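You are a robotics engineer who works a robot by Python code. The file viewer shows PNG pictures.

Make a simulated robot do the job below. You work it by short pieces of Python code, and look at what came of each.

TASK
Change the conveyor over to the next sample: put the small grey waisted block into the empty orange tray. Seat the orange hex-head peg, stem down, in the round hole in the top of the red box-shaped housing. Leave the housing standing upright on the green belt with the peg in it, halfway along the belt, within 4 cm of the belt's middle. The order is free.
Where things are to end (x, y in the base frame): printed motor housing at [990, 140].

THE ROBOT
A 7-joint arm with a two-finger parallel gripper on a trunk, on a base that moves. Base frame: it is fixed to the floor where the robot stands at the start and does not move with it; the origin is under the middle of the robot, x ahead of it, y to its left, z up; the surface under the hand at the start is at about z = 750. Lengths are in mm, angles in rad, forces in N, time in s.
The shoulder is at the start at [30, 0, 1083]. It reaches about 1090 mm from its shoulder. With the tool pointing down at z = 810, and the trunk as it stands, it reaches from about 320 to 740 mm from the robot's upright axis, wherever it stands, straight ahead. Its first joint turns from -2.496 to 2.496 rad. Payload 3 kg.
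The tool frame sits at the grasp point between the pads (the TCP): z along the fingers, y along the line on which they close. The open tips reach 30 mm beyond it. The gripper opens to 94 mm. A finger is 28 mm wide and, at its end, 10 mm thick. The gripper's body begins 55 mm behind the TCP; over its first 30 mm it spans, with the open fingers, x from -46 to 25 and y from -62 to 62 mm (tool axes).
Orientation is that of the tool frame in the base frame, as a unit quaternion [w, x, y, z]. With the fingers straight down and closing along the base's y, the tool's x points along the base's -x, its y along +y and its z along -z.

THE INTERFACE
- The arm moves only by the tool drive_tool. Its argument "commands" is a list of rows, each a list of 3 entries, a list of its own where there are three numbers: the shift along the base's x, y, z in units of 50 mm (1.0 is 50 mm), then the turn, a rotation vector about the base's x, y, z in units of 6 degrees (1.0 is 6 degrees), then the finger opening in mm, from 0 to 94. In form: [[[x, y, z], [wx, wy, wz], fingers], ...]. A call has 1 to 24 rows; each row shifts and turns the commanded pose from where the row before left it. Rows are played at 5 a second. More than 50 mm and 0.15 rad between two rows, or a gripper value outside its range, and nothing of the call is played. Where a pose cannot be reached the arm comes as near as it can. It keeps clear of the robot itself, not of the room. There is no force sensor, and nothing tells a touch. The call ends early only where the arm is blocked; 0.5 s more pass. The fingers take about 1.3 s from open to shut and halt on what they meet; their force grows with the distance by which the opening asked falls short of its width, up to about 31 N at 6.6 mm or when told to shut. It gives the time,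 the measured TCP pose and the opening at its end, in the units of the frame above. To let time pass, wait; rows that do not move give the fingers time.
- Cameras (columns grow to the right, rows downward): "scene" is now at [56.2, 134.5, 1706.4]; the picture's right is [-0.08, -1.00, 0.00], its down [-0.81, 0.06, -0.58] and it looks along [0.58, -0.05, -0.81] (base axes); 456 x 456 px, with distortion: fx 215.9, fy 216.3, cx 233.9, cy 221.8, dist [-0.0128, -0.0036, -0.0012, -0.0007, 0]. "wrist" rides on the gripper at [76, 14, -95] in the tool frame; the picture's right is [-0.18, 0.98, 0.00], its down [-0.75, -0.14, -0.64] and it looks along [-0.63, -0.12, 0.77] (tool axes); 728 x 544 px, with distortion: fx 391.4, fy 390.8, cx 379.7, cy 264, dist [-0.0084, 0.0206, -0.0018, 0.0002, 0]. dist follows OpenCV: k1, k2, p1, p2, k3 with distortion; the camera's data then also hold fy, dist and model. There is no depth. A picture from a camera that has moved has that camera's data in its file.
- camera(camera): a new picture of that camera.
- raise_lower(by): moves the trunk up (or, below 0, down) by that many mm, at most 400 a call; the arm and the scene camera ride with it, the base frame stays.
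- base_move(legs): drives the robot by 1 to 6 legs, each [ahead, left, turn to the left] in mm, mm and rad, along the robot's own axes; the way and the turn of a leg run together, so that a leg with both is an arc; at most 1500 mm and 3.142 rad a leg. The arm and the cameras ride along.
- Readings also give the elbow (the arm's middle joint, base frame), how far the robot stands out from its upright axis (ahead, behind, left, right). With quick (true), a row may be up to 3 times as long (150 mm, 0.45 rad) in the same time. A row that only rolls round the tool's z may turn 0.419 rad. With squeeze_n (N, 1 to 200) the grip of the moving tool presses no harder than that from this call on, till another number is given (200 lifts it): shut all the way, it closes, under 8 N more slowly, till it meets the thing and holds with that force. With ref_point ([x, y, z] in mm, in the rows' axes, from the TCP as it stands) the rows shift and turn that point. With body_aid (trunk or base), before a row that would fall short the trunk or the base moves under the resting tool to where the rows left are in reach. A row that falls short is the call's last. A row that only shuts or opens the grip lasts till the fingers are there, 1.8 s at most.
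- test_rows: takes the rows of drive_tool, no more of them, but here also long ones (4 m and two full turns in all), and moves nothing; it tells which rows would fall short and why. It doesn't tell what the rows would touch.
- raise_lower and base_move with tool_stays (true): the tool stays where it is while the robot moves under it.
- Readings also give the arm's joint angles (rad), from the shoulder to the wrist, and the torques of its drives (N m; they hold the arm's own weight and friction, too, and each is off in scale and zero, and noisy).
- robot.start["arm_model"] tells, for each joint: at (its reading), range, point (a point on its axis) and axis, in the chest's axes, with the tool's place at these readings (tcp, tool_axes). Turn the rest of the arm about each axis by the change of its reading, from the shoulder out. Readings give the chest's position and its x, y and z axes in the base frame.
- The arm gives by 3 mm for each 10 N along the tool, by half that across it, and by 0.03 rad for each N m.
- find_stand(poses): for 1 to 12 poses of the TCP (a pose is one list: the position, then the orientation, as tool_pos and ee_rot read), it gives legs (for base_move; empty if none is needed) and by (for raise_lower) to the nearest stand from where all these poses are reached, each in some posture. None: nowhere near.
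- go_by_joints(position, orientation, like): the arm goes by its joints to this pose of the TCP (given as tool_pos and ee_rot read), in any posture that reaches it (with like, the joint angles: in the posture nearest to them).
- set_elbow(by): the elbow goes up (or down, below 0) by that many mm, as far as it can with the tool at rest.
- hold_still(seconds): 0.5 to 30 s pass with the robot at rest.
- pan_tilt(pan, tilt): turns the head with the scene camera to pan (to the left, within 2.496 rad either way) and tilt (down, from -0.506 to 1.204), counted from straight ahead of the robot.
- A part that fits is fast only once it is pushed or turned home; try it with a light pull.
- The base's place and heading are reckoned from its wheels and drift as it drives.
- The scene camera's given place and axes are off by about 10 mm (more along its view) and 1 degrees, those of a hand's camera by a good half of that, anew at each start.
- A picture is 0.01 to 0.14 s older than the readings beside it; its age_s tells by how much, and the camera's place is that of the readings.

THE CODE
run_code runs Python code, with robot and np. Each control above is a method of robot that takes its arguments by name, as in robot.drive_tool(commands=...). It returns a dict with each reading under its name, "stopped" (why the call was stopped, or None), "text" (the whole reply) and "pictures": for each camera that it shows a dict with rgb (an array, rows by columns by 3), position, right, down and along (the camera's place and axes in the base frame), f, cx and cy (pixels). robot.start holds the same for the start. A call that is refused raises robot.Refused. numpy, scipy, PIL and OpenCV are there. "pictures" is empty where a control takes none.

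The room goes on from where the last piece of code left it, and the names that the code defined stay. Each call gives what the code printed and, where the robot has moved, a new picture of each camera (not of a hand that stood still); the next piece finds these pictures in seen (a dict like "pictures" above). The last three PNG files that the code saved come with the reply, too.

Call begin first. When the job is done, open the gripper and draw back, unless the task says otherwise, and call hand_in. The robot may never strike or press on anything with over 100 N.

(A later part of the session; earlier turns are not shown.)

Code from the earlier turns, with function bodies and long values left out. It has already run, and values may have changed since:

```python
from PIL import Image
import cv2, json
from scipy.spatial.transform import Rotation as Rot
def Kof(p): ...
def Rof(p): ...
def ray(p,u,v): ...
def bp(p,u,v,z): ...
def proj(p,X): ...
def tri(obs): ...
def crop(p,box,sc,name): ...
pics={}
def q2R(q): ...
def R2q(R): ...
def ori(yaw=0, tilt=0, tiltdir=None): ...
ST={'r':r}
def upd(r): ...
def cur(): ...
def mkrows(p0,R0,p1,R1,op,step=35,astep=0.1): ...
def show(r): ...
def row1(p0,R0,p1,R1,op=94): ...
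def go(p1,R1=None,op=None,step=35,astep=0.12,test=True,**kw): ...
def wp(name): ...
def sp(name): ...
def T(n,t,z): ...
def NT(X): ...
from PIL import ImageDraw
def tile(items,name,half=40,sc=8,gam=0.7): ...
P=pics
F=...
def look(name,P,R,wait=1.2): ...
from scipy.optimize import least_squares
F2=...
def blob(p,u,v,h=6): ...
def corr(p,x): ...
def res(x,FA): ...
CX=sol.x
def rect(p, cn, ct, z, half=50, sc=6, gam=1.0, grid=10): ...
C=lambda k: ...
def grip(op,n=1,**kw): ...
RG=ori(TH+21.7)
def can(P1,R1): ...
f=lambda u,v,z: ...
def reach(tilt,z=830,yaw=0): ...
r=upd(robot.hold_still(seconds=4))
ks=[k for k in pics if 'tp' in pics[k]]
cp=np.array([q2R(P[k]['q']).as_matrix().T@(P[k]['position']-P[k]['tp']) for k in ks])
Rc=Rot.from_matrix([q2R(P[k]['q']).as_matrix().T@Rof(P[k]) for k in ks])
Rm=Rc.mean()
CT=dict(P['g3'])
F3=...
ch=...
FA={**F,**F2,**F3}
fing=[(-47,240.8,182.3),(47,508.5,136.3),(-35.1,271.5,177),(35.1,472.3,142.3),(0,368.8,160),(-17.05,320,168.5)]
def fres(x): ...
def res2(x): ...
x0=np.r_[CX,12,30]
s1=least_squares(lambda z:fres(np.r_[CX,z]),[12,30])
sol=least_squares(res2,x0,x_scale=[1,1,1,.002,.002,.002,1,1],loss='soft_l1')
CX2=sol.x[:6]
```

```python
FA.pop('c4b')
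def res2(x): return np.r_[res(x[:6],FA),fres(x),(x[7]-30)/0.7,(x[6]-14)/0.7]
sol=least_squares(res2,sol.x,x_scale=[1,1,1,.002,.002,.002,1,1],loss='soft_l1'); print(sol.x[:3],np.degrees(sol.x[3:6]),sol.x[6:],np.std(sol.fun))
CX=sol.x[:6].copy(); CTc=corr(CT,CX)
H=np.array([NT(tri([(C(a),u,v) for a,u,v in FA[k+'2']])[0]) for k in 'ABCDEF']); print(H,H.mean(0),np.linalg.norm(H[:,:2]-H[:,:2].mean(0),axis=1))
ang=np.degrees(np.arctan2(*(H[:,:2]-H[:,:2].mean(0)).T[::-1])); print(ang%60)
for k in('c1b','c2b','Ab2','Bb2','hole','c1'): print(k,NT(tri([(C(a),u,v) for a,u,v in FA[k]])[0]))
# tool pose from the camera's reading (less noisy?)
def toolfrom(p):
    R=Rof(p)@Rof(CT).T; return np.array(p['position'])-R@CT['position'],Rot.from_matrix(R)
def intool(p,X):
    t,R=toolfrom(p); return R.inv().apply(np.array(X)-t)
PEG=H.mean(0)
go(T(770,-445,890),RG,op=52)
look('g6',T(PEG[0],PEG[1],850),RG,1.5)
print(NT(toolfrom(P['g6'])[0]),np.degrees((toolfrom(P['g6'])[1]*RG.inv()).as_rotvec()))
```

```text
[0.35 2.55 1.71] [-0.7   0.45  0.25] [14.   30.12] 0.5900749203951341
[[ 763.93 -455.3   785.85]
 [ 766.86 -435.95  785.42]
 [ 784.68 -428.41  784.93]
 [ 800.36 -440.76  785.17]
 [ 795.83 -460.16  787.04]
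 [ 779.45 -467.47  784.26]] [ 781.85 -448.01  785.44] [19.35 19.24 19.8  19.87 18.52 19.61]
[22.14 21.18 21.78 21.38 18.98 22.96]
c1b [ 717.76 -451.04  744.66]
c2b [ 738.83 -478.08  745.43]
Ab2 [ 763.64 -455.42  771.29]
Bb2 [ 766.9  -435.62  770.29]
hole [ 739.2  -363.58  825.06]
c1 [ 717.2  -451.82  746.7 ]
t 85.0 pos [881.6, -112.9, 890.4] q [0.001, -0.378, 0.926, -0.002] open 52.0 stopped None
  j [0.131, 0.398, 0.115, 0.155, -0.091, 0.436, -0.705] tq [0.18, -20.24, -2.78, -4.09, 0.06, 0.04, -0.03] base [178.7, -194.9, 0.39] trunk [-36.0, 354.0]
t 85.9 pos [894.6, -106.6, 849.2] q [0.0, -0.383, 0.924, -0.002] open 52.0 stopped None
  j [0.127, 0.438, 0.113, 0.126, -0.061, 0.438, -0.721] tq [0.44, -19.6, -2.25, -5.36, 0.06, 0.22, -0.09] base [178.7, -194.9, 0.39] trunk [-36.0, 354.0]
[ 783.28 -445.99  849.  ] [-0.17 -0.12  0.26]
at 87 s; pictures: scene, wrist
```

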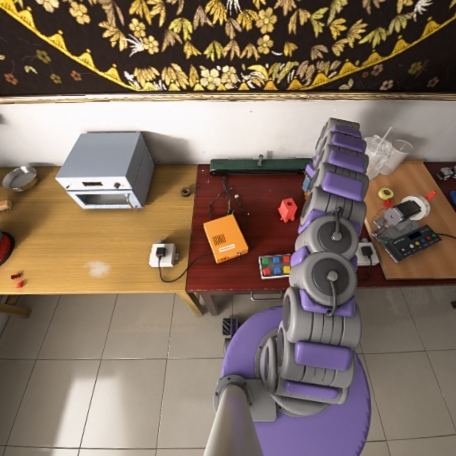

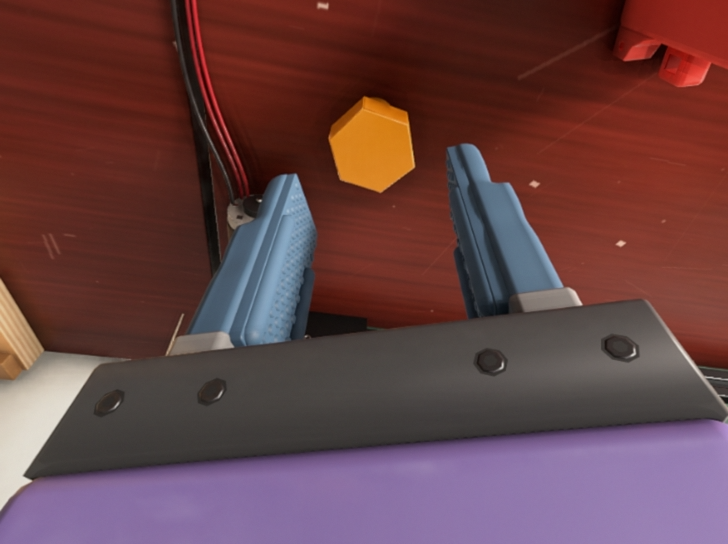

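```python
from scipy.ndimage import map_coordinates, gaussian_filter
def edges(chan,uv,nrm,rng=4,sign=0,minG=4):
    s_=np.arange(-rng,rng+.01,.25); tan=np.c_[-nrm[:,1],nrm[:,0]]
    pr=0
    for k in(-1,0,1):
        pts=uv[:,None]+s_[None,:,None]*nrm[:,None]+k*tan[:,None]
        pr=pr+map_coordinates(chan,[pts[...,1],pts[...,0]],order=3,mode='nearest',prefilter=False)/3
    g=np.gradient(pr,.25,axis=1); g=np.abs(g) if sign==0 else g*sign
    i=g.argmax(1); ok=(i>0)&(i<len(s_)-1)&(g.max(1)>minG); ii=np.clip(i,1,len(s_)-2); a=np.arange(len(uv))
    y0,y1,y2=g[a,ii-1],g[a,ii],g[a,ii+1]; off=s_[ii]+.25*.5*(y0-y2)/(y0-2*y1+y2-1e-9)
    return uv+off[:,None]*nrm,ok
def fitmodel(views,model,x0,prior=None,rngs=(6,3,2),fs=0.3):
    # views: list of (cam, chanfn, maskfn); model(x, cam)-> pts, pts+tangent, sign
    x=np.array(x0,float)
    for rng in rngs:
        obs=[]
        for cam,chf,mk in views:
            A,B,sg=model(x,cam); a=proj(cam,A); b=proj(cam,B); t=b-a; t/=np.linalg.norm(t,axis=1)[:,None]; n=np.c_[t[:,1],-t[:,0]]
            e,ok=edges(chf(cam['rgb'].astype(float)),a,n,rng)
            ok&=(a[:,0]>3)&(a[:,0]<724)&(a[:,1]>3)&(a[:,1]<540)
            if mk is not None: ok&=mk(cam,e)
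            obs.append((cam,e,n,ok))
        def f(x):
            o=[((proj(cam,model(x,cam)[0])-e)*n).sum(1)[ok] for cam,e,n,ok in obs]
            return np.concatenate(o+([prior(x)] if prior else []))
        so=least_squares(f,x,loss='cauchy',f_scale=max(fs,rng/6),diff_step=None); x=so.x
    return x,obs,so
def drawfit(cam,model,x,obs,u,v,half=60,sc=7):
    u=int(u);v=int(v)
    im=Image.fromarray(cam['rgb']).crop((u-half,v-half,u+half,v+half)).resize((2*half*sc,)*2,Image.BICUBIC); d=ImageDraw.Draw(im)
    for a in proj(cam,model(x,cam)[0]):
        X,Y=(a-[u-half,v-half]+.5)*sc; d.ellipse([X-1.5,Y-1.5,X+1.5,Y+1.5],fill='cyan')
    if obs is not None:
        for a in obs[1][obs[3]]:
            X,Y=(a-[u-half,v-half]+.5)*sc; d.ellipse([X-1,Y-1,X+1,Y+1],fill='black')
    return np.array(im)
def seg(a,b,n=12,m=.12):
    s_=np.linspace(m,1-m,n)[:,None]; A=a+(b-a)*s_; return A,A+(b-a)*.01
def hexpts(Rr,hh):
    # peg frame: z along tool z (down), origin at the head's top centre, corner 0 toward +x
    an=np.radians(np.arange(6)*60); top=np.c_[Rr*np.cos(an),Rr*np.sin(an),np.zeros(6)]; return top,top+[0,0,hh]
def hexmodel_factory(E):
    def m(x,cam):
        top,bot=hexpts(x[6],x[7]); V={'t':top,'b':bot}
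        S=[seg(V[a[0]][int(a[1])],V[b[0]][int(b[1])]) for a,b in E]
        A=np.vstack([s[0] for s in S]);B=np.vstack([s[1] for s in S]); R=Rot.from_rotvec(x[3:6]*0.01)
        return R.apply(A)+x[:3],R.apply(B)+x[:3],0
    return m
def intoolcam(k):
    c=dict(CTc); c['rgb']=P[k]['rgb']; return c
orange=lambda im: im[...,1]-0.6*im[...,2]
def notblue(cam,e):
    im=cam['rgb'].astype(int); b=cv2.dilate(((im[...,2]>im[...,0]+3)).astype(np.uint8),np.ones((7,7),np.uint8))
    return b[np.clip(e[:,1].round().astype(int),0,543),np.clip(e[:,0].round().astype(int),0,727)]==0
HE=[('t1','t2'),('t2','t3'),('t3','t4'),('t4','t5'),('b5','b0'),('b0','b1'),('t5','t0'),('t0','t1')]
hexm=hexmodel_factory(HE)
c6=intoolcam('g6'); x0=np.r_[intool(P['g6'],T(*PEG)),0,0,0,19.6,14]; print(x0)
pr=lambda x: np.r_[x[3:5]*3,(x[6]-19.6)*30]
x,obs,so=fitmodel([(c6,orange,notblue)],hexm,x0,pr); print(x,np.std(so.fun))
Image.fromarray(drawfit(c6,hexm,x,obs[0],372,145)).save('a.png')
```

```text
[ 2.04 -1.11 63.56  0.    0.    0.   19.6  14.  ]
[ 1.09 -1.33 63.4   0.    2.6  -0.02 19.6  14.08] 0.8674640993645805
at 87 s; pictures: a.png
```

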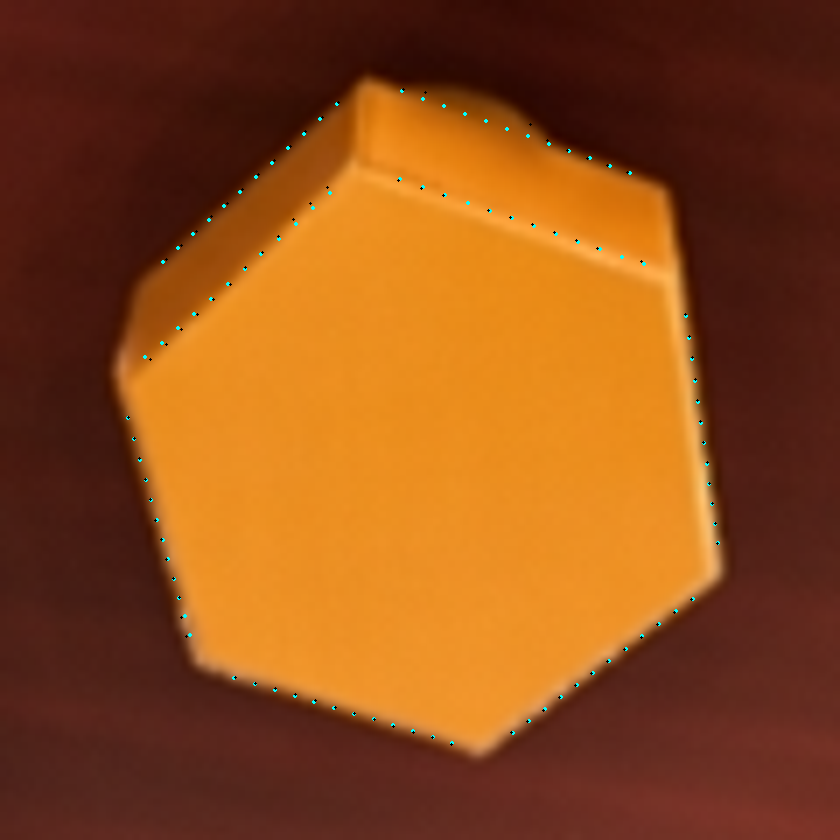

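```python
def rel(d,rv=(0,0,0),n=None,name=None,wait=0.8,op=None,**kw):
    d=np.array(d,float); rv=np.array(rv,float)
    if op is not None: ST['op']=op
    if n is None: n=int(max(1,np.ceil(np.linalg.norm(d)/12),np.ceil(np.linalg.norm(rv)/0.05)))
    r=upd(robot.drive_tool(commands=[[(d/n/50).tolist(),(np.degrees(rv)/n/6).tolist(),float(ST['op'])]]*n,**kw))
    if r['stopped']: print('STOPPED',r['stopped'])
    if wait: r=upd(robot.hold_still(seconds=max(.5,wait)))
    if name:
        p=wp(name); p['tp']=np.array(r['tool_pos']); p['q']=r['ee_rot']; t,R=toolfrom(p)
        print(name,'cam-tool',NT(t),'read',NT(r['tool_pos']),'rot',np.degrees((R*ST.get('Rref',RG).inv()).as_rotvec()),'open',r['opening'],'tq',r['joint torques'])
    return r
def fitpeg(k,x0,w=30,draw='a.png',E=None):
    m=hexm if E is None else hexmodel_factory(E)
    c=intoolcam(k); pr=lambda x: np.r_[x[3:5]*w,(x[6]-19.6)*30,(x[7]-14)*3]
    x,obs,so=fitmodel([(c,orange,notblue)],m,x0,pr,rngs=(8,4,2)); u,v=proj(c,x[:3])[0]
    if draw: Image.fromarray(drawfit(c,m,x,obs[0],u,v-10,75,6)).save(draw)
    print('peg',x,'n',obs[0][3].sum(),'med',np.median(np.abs(so.fun))); return x
x=fitpeg('g6',x,draw=None)
rel(RG.apply([x[0],x[1],25]),name='g7')
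x=fitpeg('g7',np.r_[0,0,x[2]-25,0,0,0,19.6,14])
```

```text
peg [ 0.83 -1.43 64.15  0.    0.    0.02 19.6  15.07] n 90 med 0.19000179387169205
g7 cam-tool [ 781.52 -449.39  825.66] read [ 782.16 -448.4   825.3 ] rot [-0.14 -0.06  0.38] open 52.0 tq [0.46, -21.34, -2.34, -4.66, 0.14, -0.07, -0.05]
peg [-0.23  0.2  39.73  0.    0.    0.04 19.6  14.88] n 89 med 0.1800467582842636
at 89 s; pictures: scene, wrist, a.png
```

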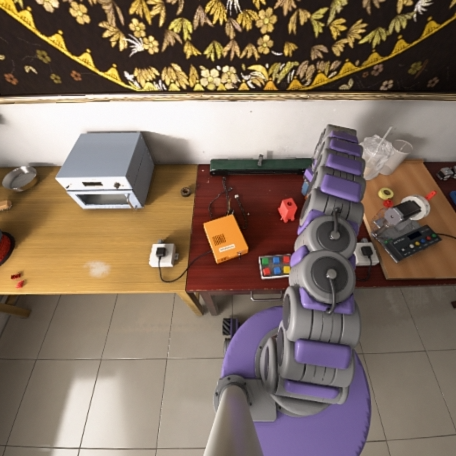

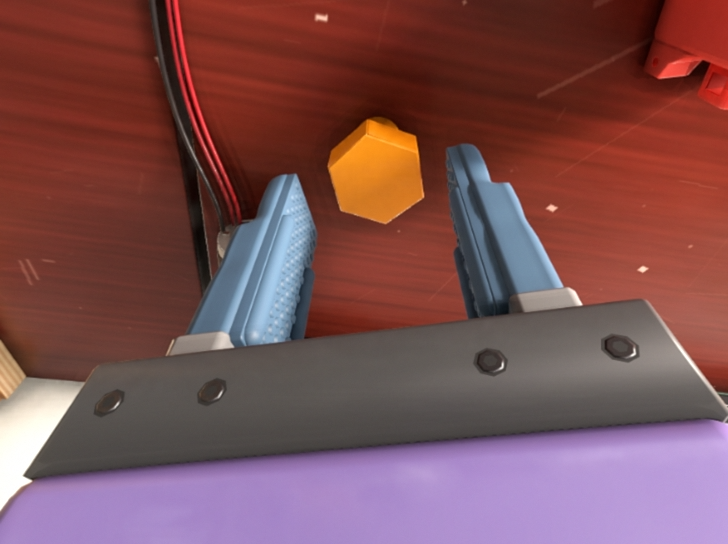

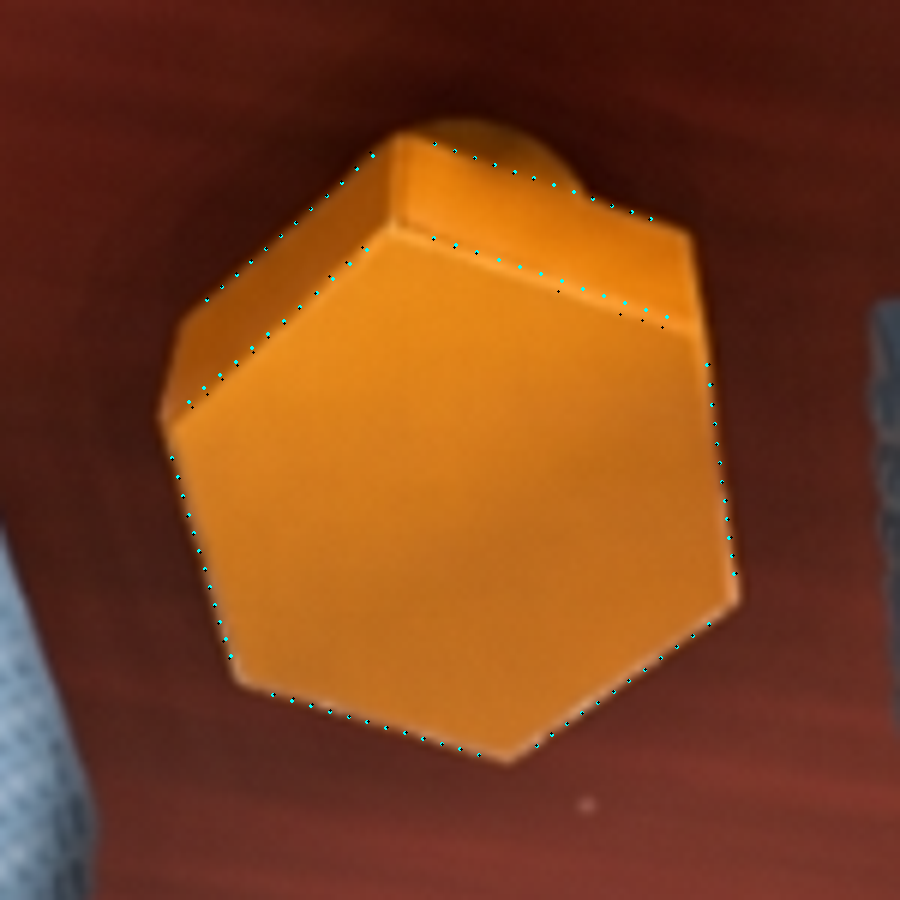

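```python
rel([0,0,-22],name='g8')
x8=fitpeg('g8',np.r_[0,0,x[2]-22,0,0,0,19.6,15],draw='a.png')
```

```text
g8 cam-tool [ 781.56 -447.2   801.89] read [ 782.3  -449.11  803.5 ] rot [-0.16 -0.1   0.36] open 52.0 tq [0.4, -21.23, -1.76, -3.94, 0.14, -0.09, -0.1]
peg [-0.88 -0.6  17.17  0.    0.    0.38 19.6  15.21] n 95 med 0.14340866927239132
at 91 s; pictures: scene, wrist, a.png
```

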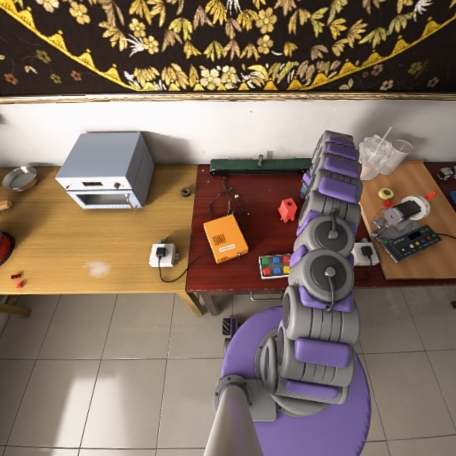

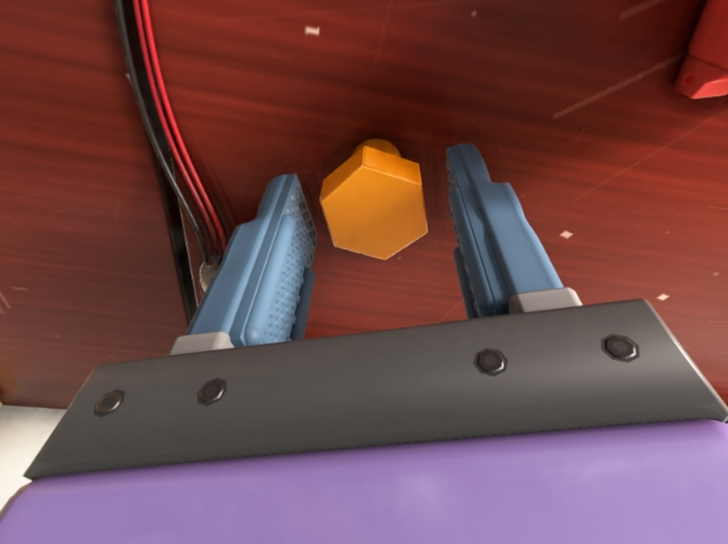

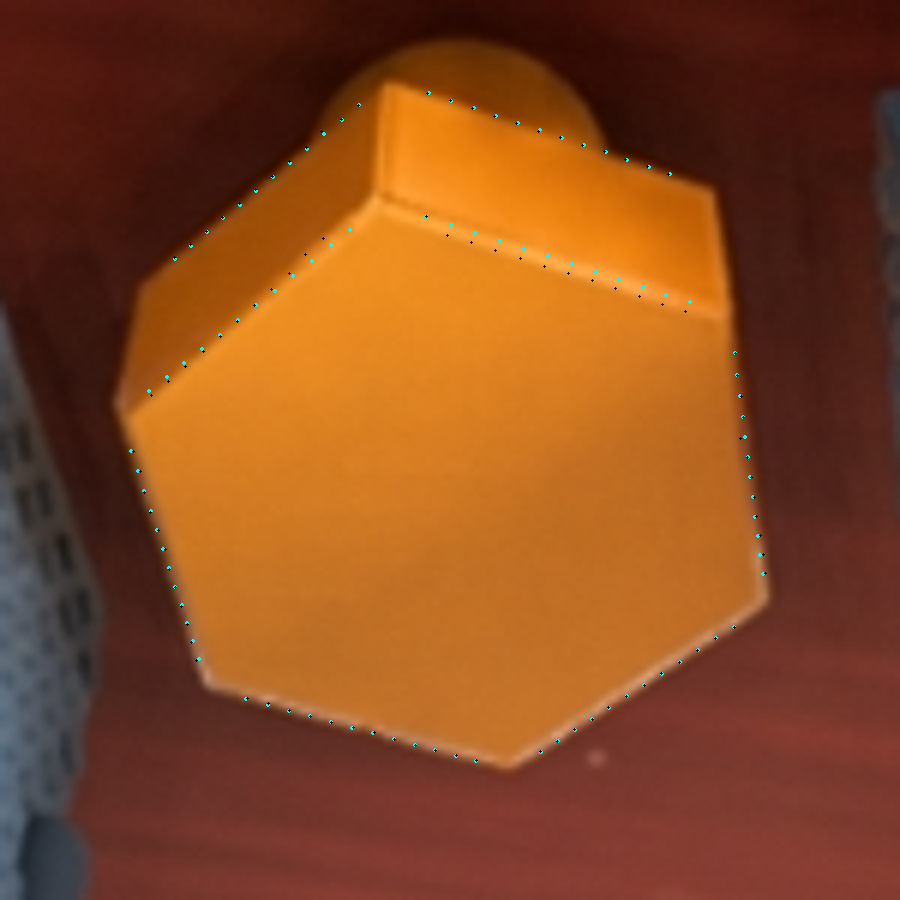

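```python
grip(40,2)
r=grip(0,3,squeeze_n=20)
rel([0,0,0],name='g9')
HE2=[('t2','t3'),('t3','t4'),('b5','b0'),('b0','b1'),('t5','t0')]
x9=fitpeg('g9',x8,draw='a.png',E=HE2)
```

```text
t 91.6 pos [895.3, -109.0, 804.5] q [0.0, -0.383, 0.924, -0.002] open 40.1 stopped None
  j [0.129, 0.466, 0.113, 0.124, -0.044, 0.414, -0.73] tq [0.33, -21.23, -1.56, -3.87, 0.13, 0.01, -0.09] base [178.6, -194.9, 0.39] trunk [-36.0, 354.0]
t 92.8 pos [896.2, -110.0, 803.4] q [-0.002, -0.382, 0.924, -0.001] open 33.0 stopped None
  j [0.131, 0.466, 0.113, 0.12, -0.042, 0.419, -0.731] tq [0.35, -21.15, -1.97, -4.1, 0.2, -0.09, -0.11] base [178.7, -194.9, 0.39] trunk [-36.0, 354.0]
g9 cam-tool [ 781.74 -449.17  802.39] read [ 782.85 -450.1   803.3 ] rot [-0.04  0.26  0.32] open 33.0 tq [0.24, -21.4, -1.97, -4.18, 0.17, -0.18, -0.03]
peg [ 0.21 -0.28 15.34  0.    0.    0.02 19.6  14.03] n 59 med 0.07957533998875974
at 94 s; pictures: scene, wrist, a.png
```

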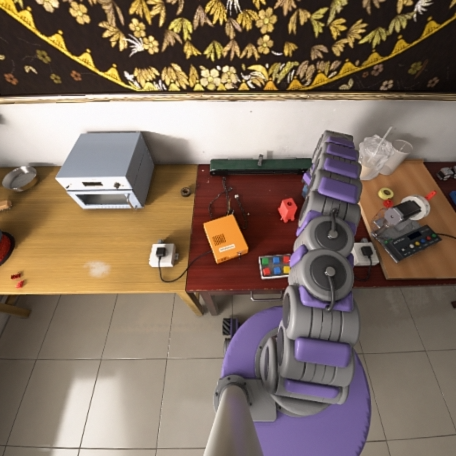

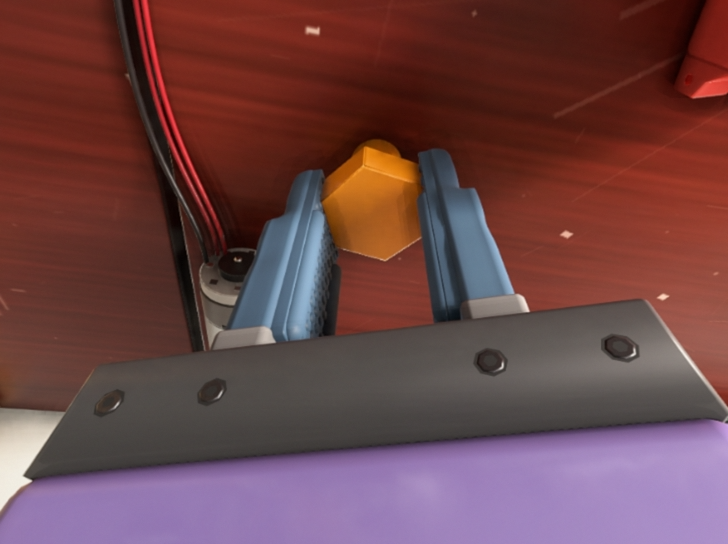

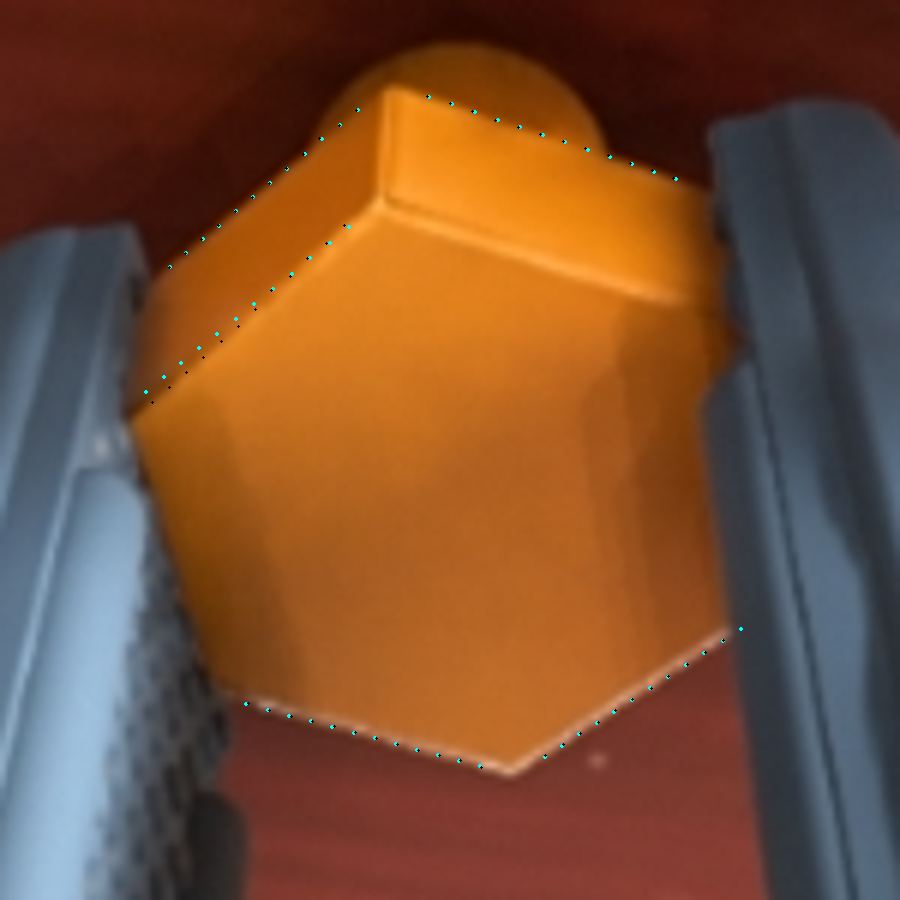

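```python
rel([0,0,20],wait=0); rel([0,0,112],n=5,name='h1')
t,_=toolfrom(P['h1'])
d=T(739.5,-363,0)-t; d[2]=0; print(d)
rel(d,n=6,name='h2',wait=1.2)
tile([(P['g9'],375,170),(P['h2'],375,130)],'a.png',half=60,sc=7,gam=1)
```

```text
h1 cam-tool [ 780.97 -446.84  935.53] read [ 783.2  -447.75  935.5 ] rot [0.02 0.25 0.36] open 33.0 tq [0.34, -21.91, -2.25, -4.87, 0.16, -0.11, -0.08]
[-70.83  61.1    0.  ]
h2 cam-tool [ 739.79 -366.64  934.66] read [ 740.06 -366.89  935.9 ] rot [-0.09  0.24  0.31] open 33.0 tq [0.4, -19.82, -2.49, -4.23, 0.15, -0.02, -0.09]
at 100 s; pictures: scene, wrist, a.png
```

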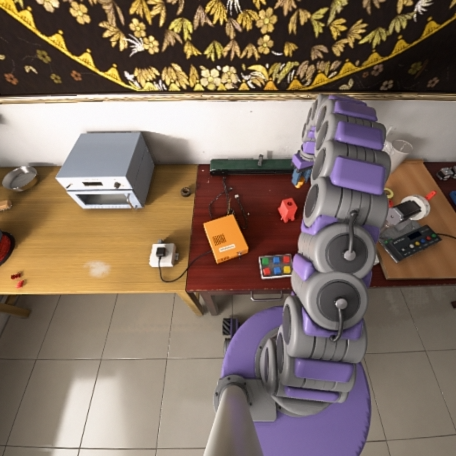

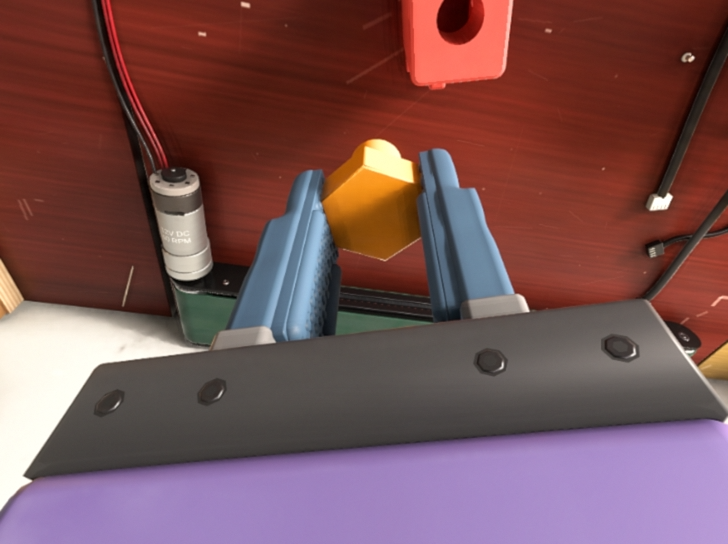

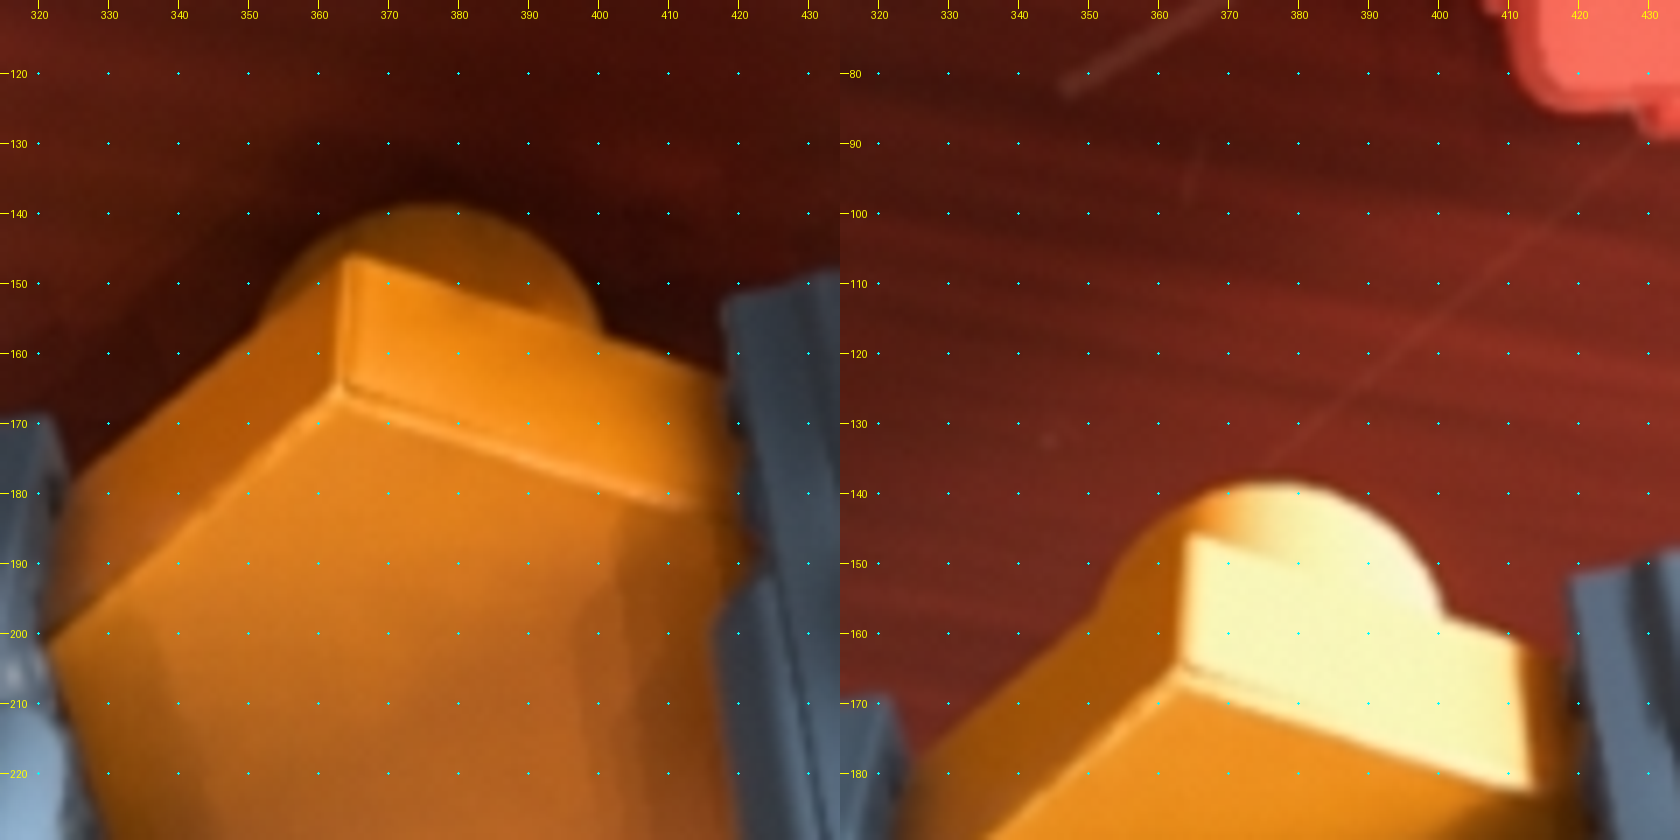

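```python
Hh=T(739.3,-363.3,824)
for k in('o1','o2','o3','g1','g2','g3','g4','g5','h1','h2'): print(k,proj(C(k),Hh)[0],NT(toolfrom(P[k])[0]))
print(NT(bp(C('h2'),460,20,824)),NT(bp(C('g5'),580,30,824)),NT(bp(C('g4'),620,145,824)),NT(bp(C('g2'),636,196,824)),NT(bp(C('g1'),440,198,824)))
print('chips',NT(bp(C('h2'),245,5,745)),NT(bp(C('h2'),202,34,745)))
Image.fromarray(np.hstack([pics['h1']['rgb'],pics['g5']['rgb']])).save('a.png')
```

```text
o1 [427.33 177.5 ] [ 685.45 -390.95  940.5 ]
o2 [469.89 242.31] [ 720.31 -471.04  937.68]
o3 [359.94 173.25] [ 720.08 -326.94  939.63]
g1 [441.52 196.93] [ 717.86 -401.01  898.85]
g2 [633.65 194.15] [ 745.13 -479.83  880.59]
g3 [483.24 229.11] [ 703.95 -429.01  898.99]
g4 [616.65 143.9 ] [ 767.06 -454.16  875.62]
g5 [461.41 148.5 ] [ 748.06 -399.37  889.57]
h1 [560.8   64.39] [ 780.97 -446.84  935.53]
h2 [382.26 116.59] [ 739.79 -366.64  934.66]
[ 690.03 -337.68  824.  ] [ 688.86 -336.11  824.  ] [ 739.48 -361.73  824.  ] [ 739.96 -361.69  824.  ] [ 740.02 -363.89  824.  ]
chips [ 717.51 -452.19  745.  ] [ 738.73 -479.16  745.  ]
at 100 s; pictures: a.png
```

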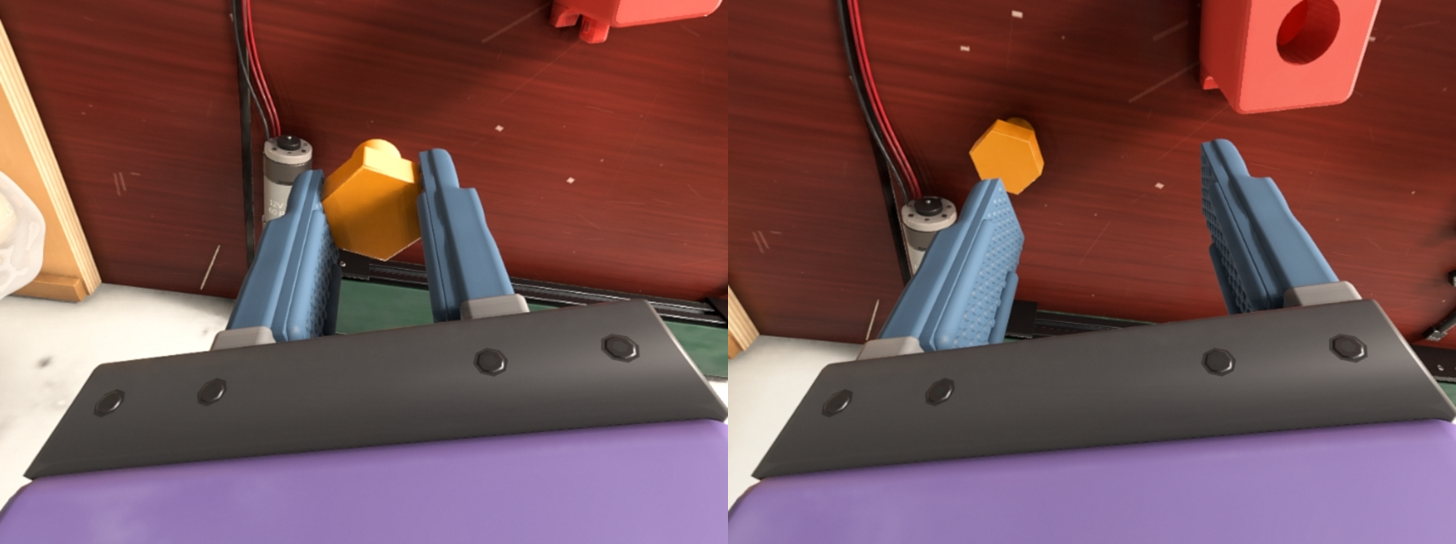

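```python
def goto(P1,name,wait=1.0):
    t,_=toolfrom(wp('_')); d=np.array(P1)-t
    return rel(d,n=int(max(1,np.ceil(np.linalg.norm(d)/25))),name=name,wait=wait)
goto(T(690,-400,935),'h3')
goto(T(715,-275,935),'h4')
goto(T(689.5,-337,935),'h5')
Image.fromarray(np.hstack([pics['h3']['rgb'],pics['h4']['rgb']])).save('a.png')
Image.fromarray(np.hstack([rect(C(k),690,-337,824) for k in('h3','h4','h5')])).save('b.png')
```

```text
h3 cam-tool [ 689.84 -399.93  937.31] read [ 690.27 -398.94  938.3 ] rot [-0.18  0.32  0.35] open 33.0 tq [0.18, -18.72, -2.75, -3.59, 0.2, -0.09, -0.08]
h4 cam-tool [ 715.46 -272.82  934.02] read [ 715.14 -273.75  935.  ] rot [-0.18  0.31  0.32] open 33.0 tq [0.42, -18.89, -1.79, -3.81, 0.16, -0.07, -0.08]
h5 cam-tool [ 688.   -336.23  933.71] read [ 689.35 -337.11  934.9 ] rot [-0.19  0.22  0.42] open 33.0 tq [0.36, -17.81, -2.48, -3.5, 0.17, -0.06, -0.04]
at 108 s; pictures: scene, wrist, a.png, b.png
```

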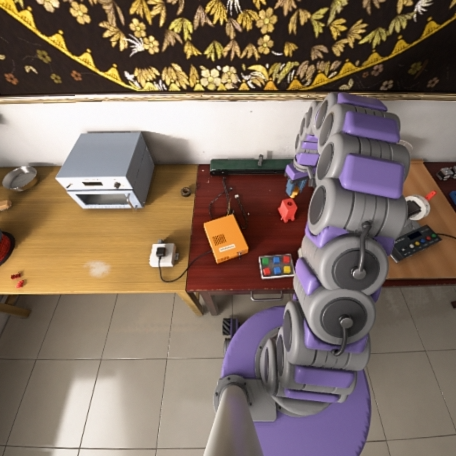

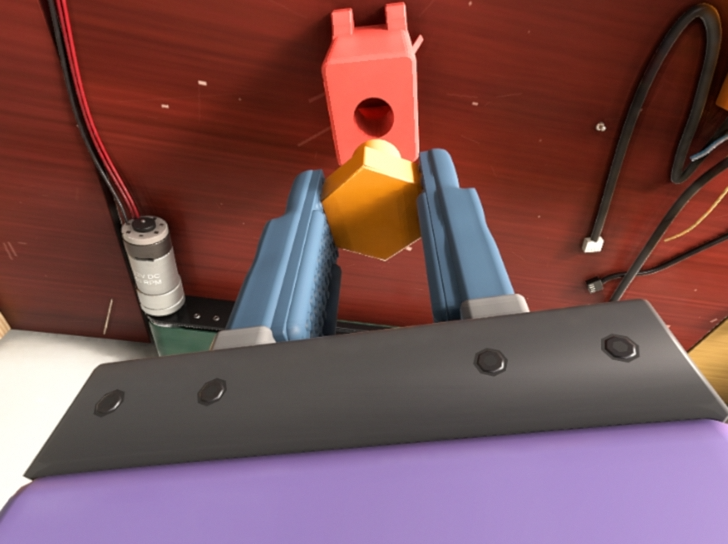

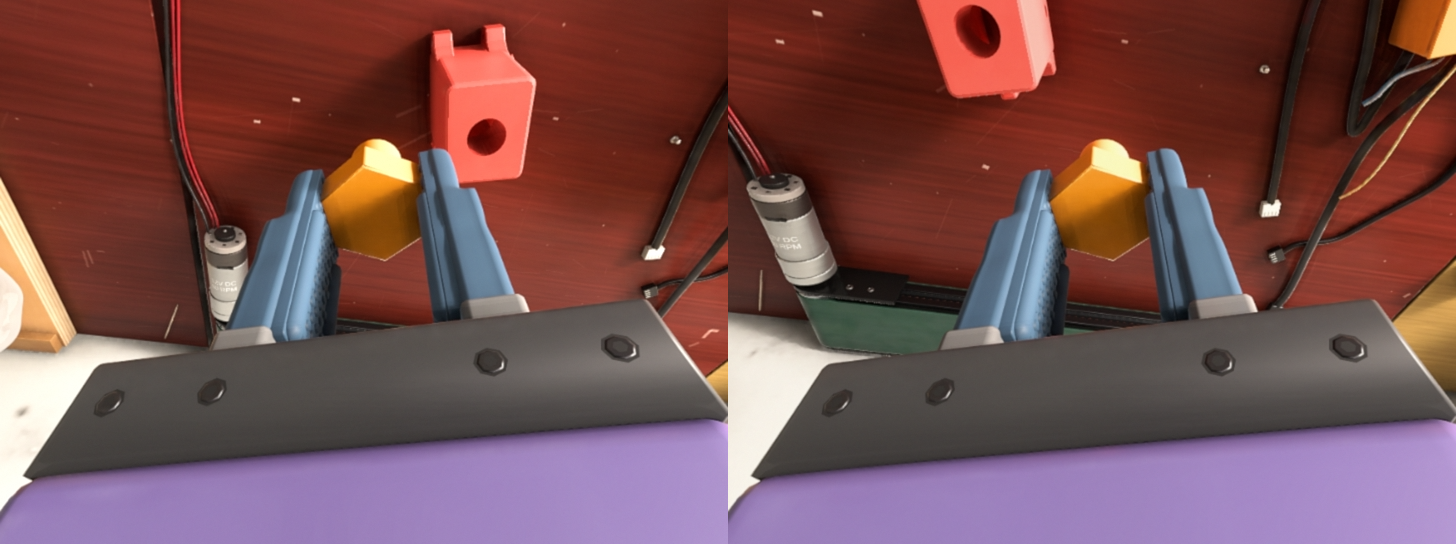

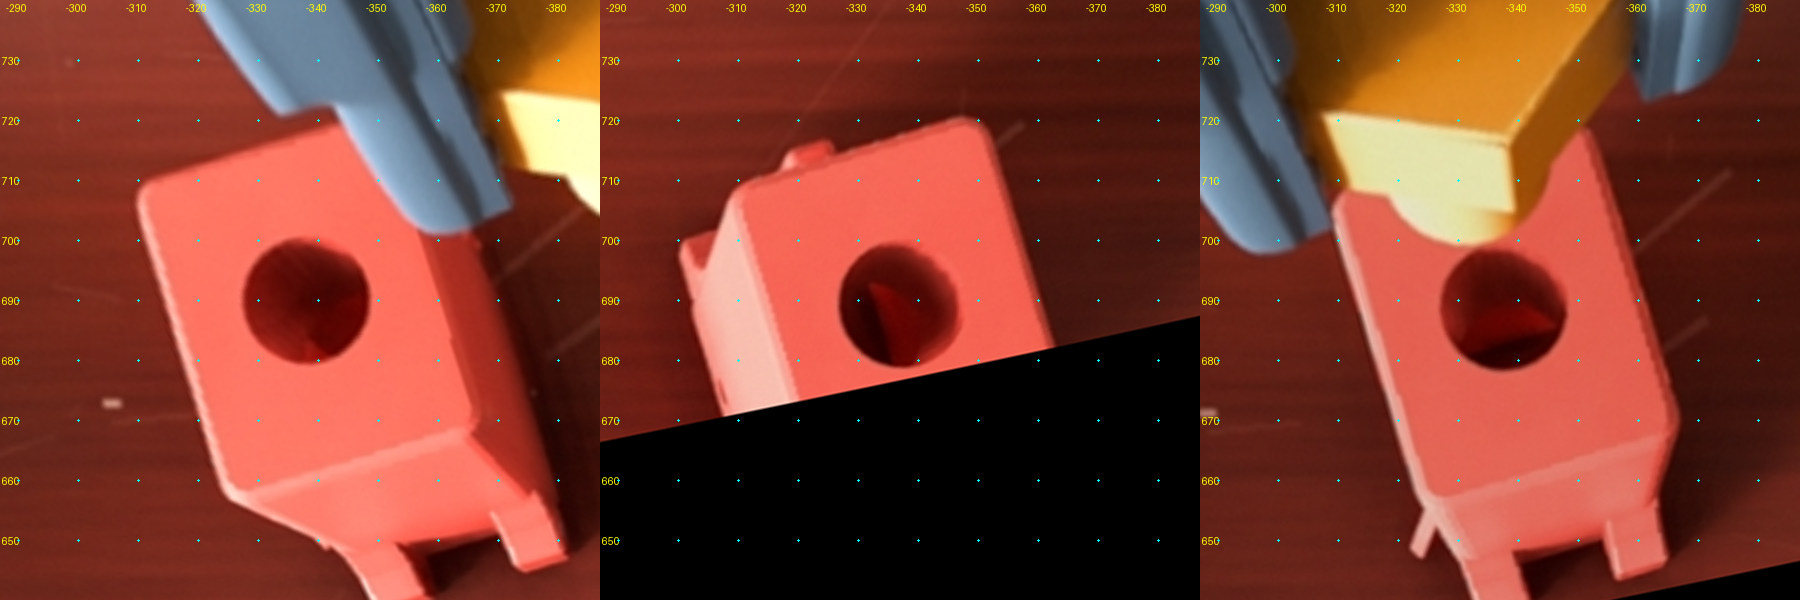

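```python
def circ(c,r,a0,a1,n=60,R=None):
    an=np.radians(np.linspace(a0,a1,n)); A=np.c_[r*np.cos(an),r*np.sin(an),0*an]; B=np.c_[r*np.cos(an+.01),r*np.sin(an+.01),0*an]
    return A+c,B+c,0
red=lambda im: im[...,0]
green=lambda im: im[...,1]
hm=lambda x,cam: circ(x[:3],x[3],0,354)
def notpeg(cam,e):
    im=cam['rgb'].astype(int); m=((im[...,2]>im[...,0]+3)|((im[...,1]-im[...,2])>35)|(im[...,1]>190))
    b=cv2.dilate(m.astype(np.uint8),np.ones((5,5),np.uint8))
    return b[np.clip(e[:,1].round().astype(int),0,543),np.clip(e[:,0].round().astype(int),0,727)]==0
x,obs,so=fitmodel([(C(k),red,notpeg) for k in('h2','h3','h4','h5','g5')],hm,np.r_[T(689.3,-337.5,824),10.5],rngs=(5,4)); print(NT(x[:3]),x[3],np.std(so.fun))
HOLE=x.copy()
for k in('h3','h4','h5','g5'):
    xx,obs,so=fitmodel([(C(k),red,notpeg)],hm,x,lambda y:np.r_[(y[2]-x[2])*50],rngs=(4,2)); print(k,NT(xx[:3]),xx[3],np.median(abs(so.fun)))
c=intoolcam('g9'); sm=lambda x,cam: circ(x[:3],x[3],-55,75,50)
xs,obs,so=fitmodel([(c,green,None)],sm,[0,0,57.5,10],lambda y:np.r_[(y[2]-57.5)*50],rngs=(4,2)); print('stem',xs,np.median(abs(so.fun)))
a=drawfit(c,sm,xs,obs[0],376,150,40,10)
c=intoolcam('h5')
xs2,obs,so=fitmodel([(c,green,None)],sm,[0,0,57.5,10],lambda y:np.r_[(y[2]-57.5)*50],rngs=(4,2)); print('stem',xs2,np.median(abs(so.fun)))
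x0=np.r_[intool(P['h5'],HOLE[:3]),10.5]
xh,obs,so=fitmodel([(c,red,notpeg)],hm,x0,lambda y:np.r_[(y[2]-x0[2])*50],rngs=(4,2)); print('hole',x0,xh,np.median(abs(so.fun)))
b=drawfit(c,hm,xh,obs[0],376,125,40,10)
Image.fromarray(np.hstack([a,b])).save('a.png')
```

```text
[ 689.45 -337.55  822.66] 10.52522678075403 1.2778441284558555
h3 [ 690.37 -337.6   822.66] 10.578947917405015 0.0484692283149169
h4 [ 689.26 -337.04  822.66] 10.007615885387715 0.38261481989755036
h5 [ 688.73 -337.16  822.66] 10.061861677703519 0.3451646255329549
g5 [ 689.76 -336.1   822.66] 10.202161410564358 0.1060363829936267
stem [-0.85 -0.27 57.5  10.66] 0.04692577053077062
stem [-0.76 -0.2  57.5  10.6 ] 0.05220967650050341
hole [ -1.41  -1.8  111.05  10.5 ] [ -0.91  -1.17 111.05  10.07] 0.3501943364243592
at 108 s; pictures: a.png
```

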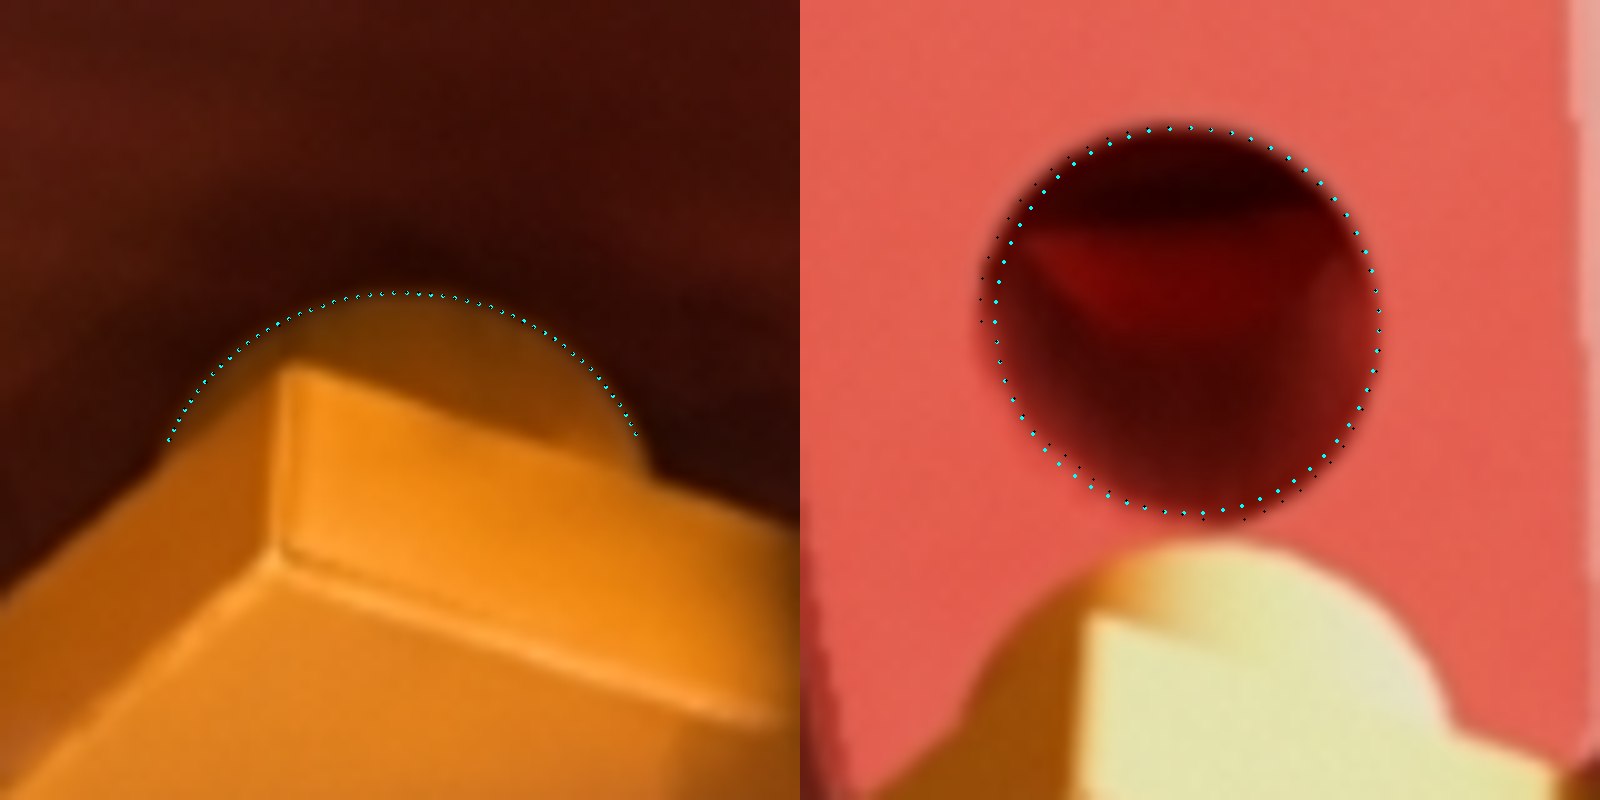

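```python
linG=lambda im: 2000*(im[...,1]/255)**2.2
linB=lambda im: 2000*((im[...,1]/255)**2.2+(im[...,2]/255)**2.2)
x,obs,so=fitmodel([(C(k),linG,notpeg) for k in('h2','h3','h4','h5','g5')],hm,HOLE,rngs=(5,4)); print(NT(x[:3]),x[3],np.std(so.fun))
for k in('h2','h3','h4','h5','g5'):
    xx,obs,so=fitmodel([(C(k),linG,notpeg)],hm,x,lambda y:np.r_[(y[2]-x[2])*50],rngs=(4,2)); print(k,NT(xx[:3]),xx[3],np.median(abs(so.fun)))
for k in('o1','o2','o3','g1','g2','g4'):
    xx,obs,so=fitmodel([(C(k),linG,notpeg)],hm,np.r_[T(739.5,-363,x[2]),10.6],lambda y:np.r_[(y[2]-x[2])*50],rngs=(5,2)); print(k,NT(xx[:3]),xx[3],np.median(abs(so.fun)))
for k in('g9','h5','h2'):
    xs,obs,so=fitmodel([(intoolcam(k),linG,None)],sm,[-.8,-.2,57.5,10.5],lambda y:np.r_[(y[2]-57.5)*50],rngs=(3,2)); print('stem',k,xs,np.median(abs(so.fun)))
x0=np.r_[intool(P['h5'],x[:3]),10.5]
xh,obs,so=fitmodel([(c,linG,notpeg)],hm,x0,lambda y:np.r_[(y[2]-x0[2])*50],rngs=(4,2)); print('hole',x0,xh,np.median(abs(so.fun)))
Image.fromarray(drawfit(c,hm,xh,obs[0],376,125,40,10)).save('a.png')
x8b=fitmodel([(intoolcam('g8'),lambda im:linG(im)*.5,notblue)],hexmodel_factory(HE[:6]),x8,lambda x: np.r_[x[3:5]*30,(x[2]-17.2)*30],rngs=(3,2))[0]; print(x8b)
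```

```text
[ 689.51 -337.58  822.64] 10.725641738167253 1.2251189345612963
h2 [ 689.33 -337.71  822.64] 10.824939704786502 0.08030899018285614
h3 [ 690.35 -337.59  822.64] 10.773941349662243 0.09195382826286334
h4 [ 689.59 -337.63  822.64] 10.739163468430423 0.03604450724720047
h5 [ 689.22 -337.54  822.64] 10.749368858823726 0.06715349407091602
g5 [ 689.47 -335.45  822.64] 10.958825736273305 0.057371842540373405
o1 [ 740.31 -364.04  822.64] 10.764652313197349 0.05454066665551003
o2 [ 741.14 -360.27  822.64] 10.831977455247495 0.10190130797986995
o3 [ 739.7  -363.88  822.64] 9.949235414188626 0.26940029006101396
g1 [ 741.23 -363.    822.64] 10.78917080927903 0.06794902923480478
g2 [ 741.16 -360.81  822.64] 10.896923905960048 0.10222783560941019
g4 [ 740.18 -361.28  822.64] 10.857504053947999 0.08155104126132473
stem g9 [-0.84 -0.24 57.5  10.5 ] 0.032311539678736886
stem h5 [-0.93 -0.31 57.5  10.68] 0.045511201922208214
stem h2 [-0.96 -0.3  57.5  10.68] 0.040398558195412576
hole [ -1.46  -1.85 111.06  10.5 ] [ -1.21  -1.71 111.06  10.76] 0.06110137967766319
[-0.87 -0.62 17.2  -0.   -0.    0.48 19.57 14.95]
at 108 s; pictures: a.png
```

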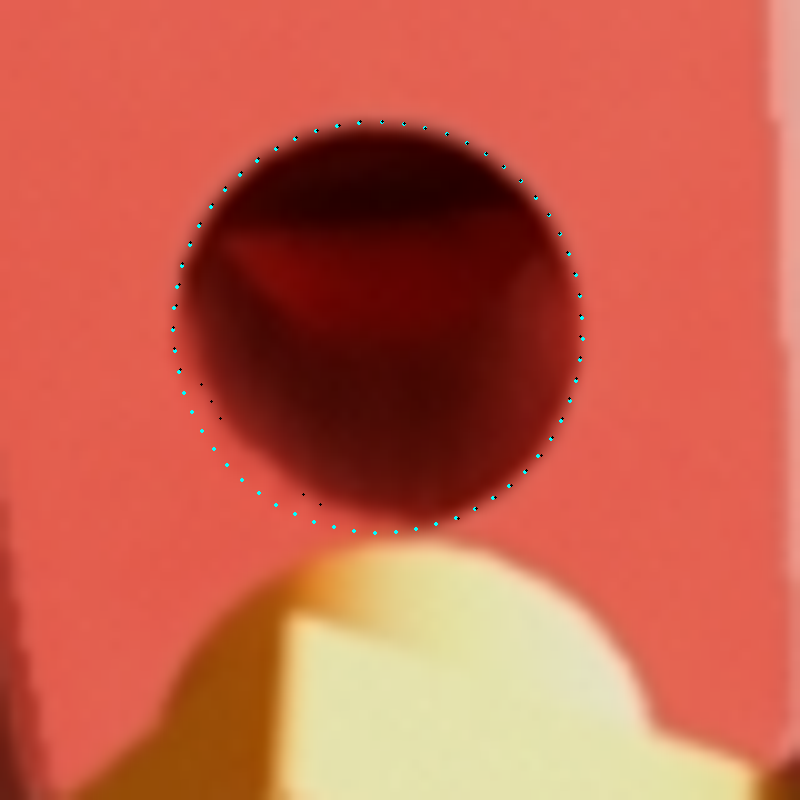

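```python
STEM=np.array([-0.85,-0.25,57.5]); HR=10.78
def notpeg2(cam,e):
    im=cam['rgb'].astype(int); m=((im[...,2]>im[...,0]+3)|((im[...,1]-im[...,2])>30)|(im[...,1]>190))
    b=cv2.dilate(m.astype(np.uint8),np.ones((3,3),np.uint8))
    return b[np.clip(e[:,1].round().astype(int),0,543),np.clip(e[:,0].round().astype(int),0,727)]==0
def fithole(k,z,x0=None,arc=(-75,95),draw='a.png',rngs=(5,3,2),ch=linB):
    c=intoolcam(k); m=lambda x,cam: circ(np.r_[x[:2],z],HR,arc[0],arc[1],60)
    x,obs,so=fitmodel([(c,ch,notpeg2)],m,STEM[:2] if x0 is None else x0,rngs=rngs)
    print('hole',k,x,'z',round(z,2),'offset',x-STEM[:2],'gap',round(z-STEM[2],2),'n',obs[0][3].sum(),'med',np.median(abs(so.fun)).round(2))
    if draw: Image.fromarray(drawfit(c,m,x,obs[0],376,140,45,10)).save(draw)
    return x
e=np.array([-1.21,-1.71])-STEM[:2]
zz=111.06
rel(RG.apply([e[0],e[1],0])+[0,0,-30],name='i1'); zz-=30
x=fithole('i1',zz,draw=None); e=x-STEM[:2]
rel(RG.apply([e[0],e[1],0])+[0,0,-14],name='i2'); zz-=14
x=fithole('i2',zz)
```

```text
i1 cam-tool [ 691.71 -338.55  904.47] read [ 690.47 -337.8   905.7 ] rot [-0.05 -0.09  0.4 ] open 33.0 tq [0.42, -18.26, -2.32, -3.24, 0.15, -0.08, -0.1]
hole i1 [1.17 0.43] z 81.06 offset [2.02 0.68] gap 23.56 n 60 med 0.05
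i2 cam-tool [ 690.07 -337.42  889.7 ] read [ 690.58 -338.07  891.2 ] rot [ 0.01 -0.08  0.3 ] open 33.0 tq [0.16, -18.11, -2.39, -3.73, 0.12, -0.07, -0.09]
hole i2 [-0.83 -0.41] z 67.06 offset [ 0.02 -0.16] gap 9.56 n 52 med 0.04
at 112 s; pictures: scene, wrist, a.png
```

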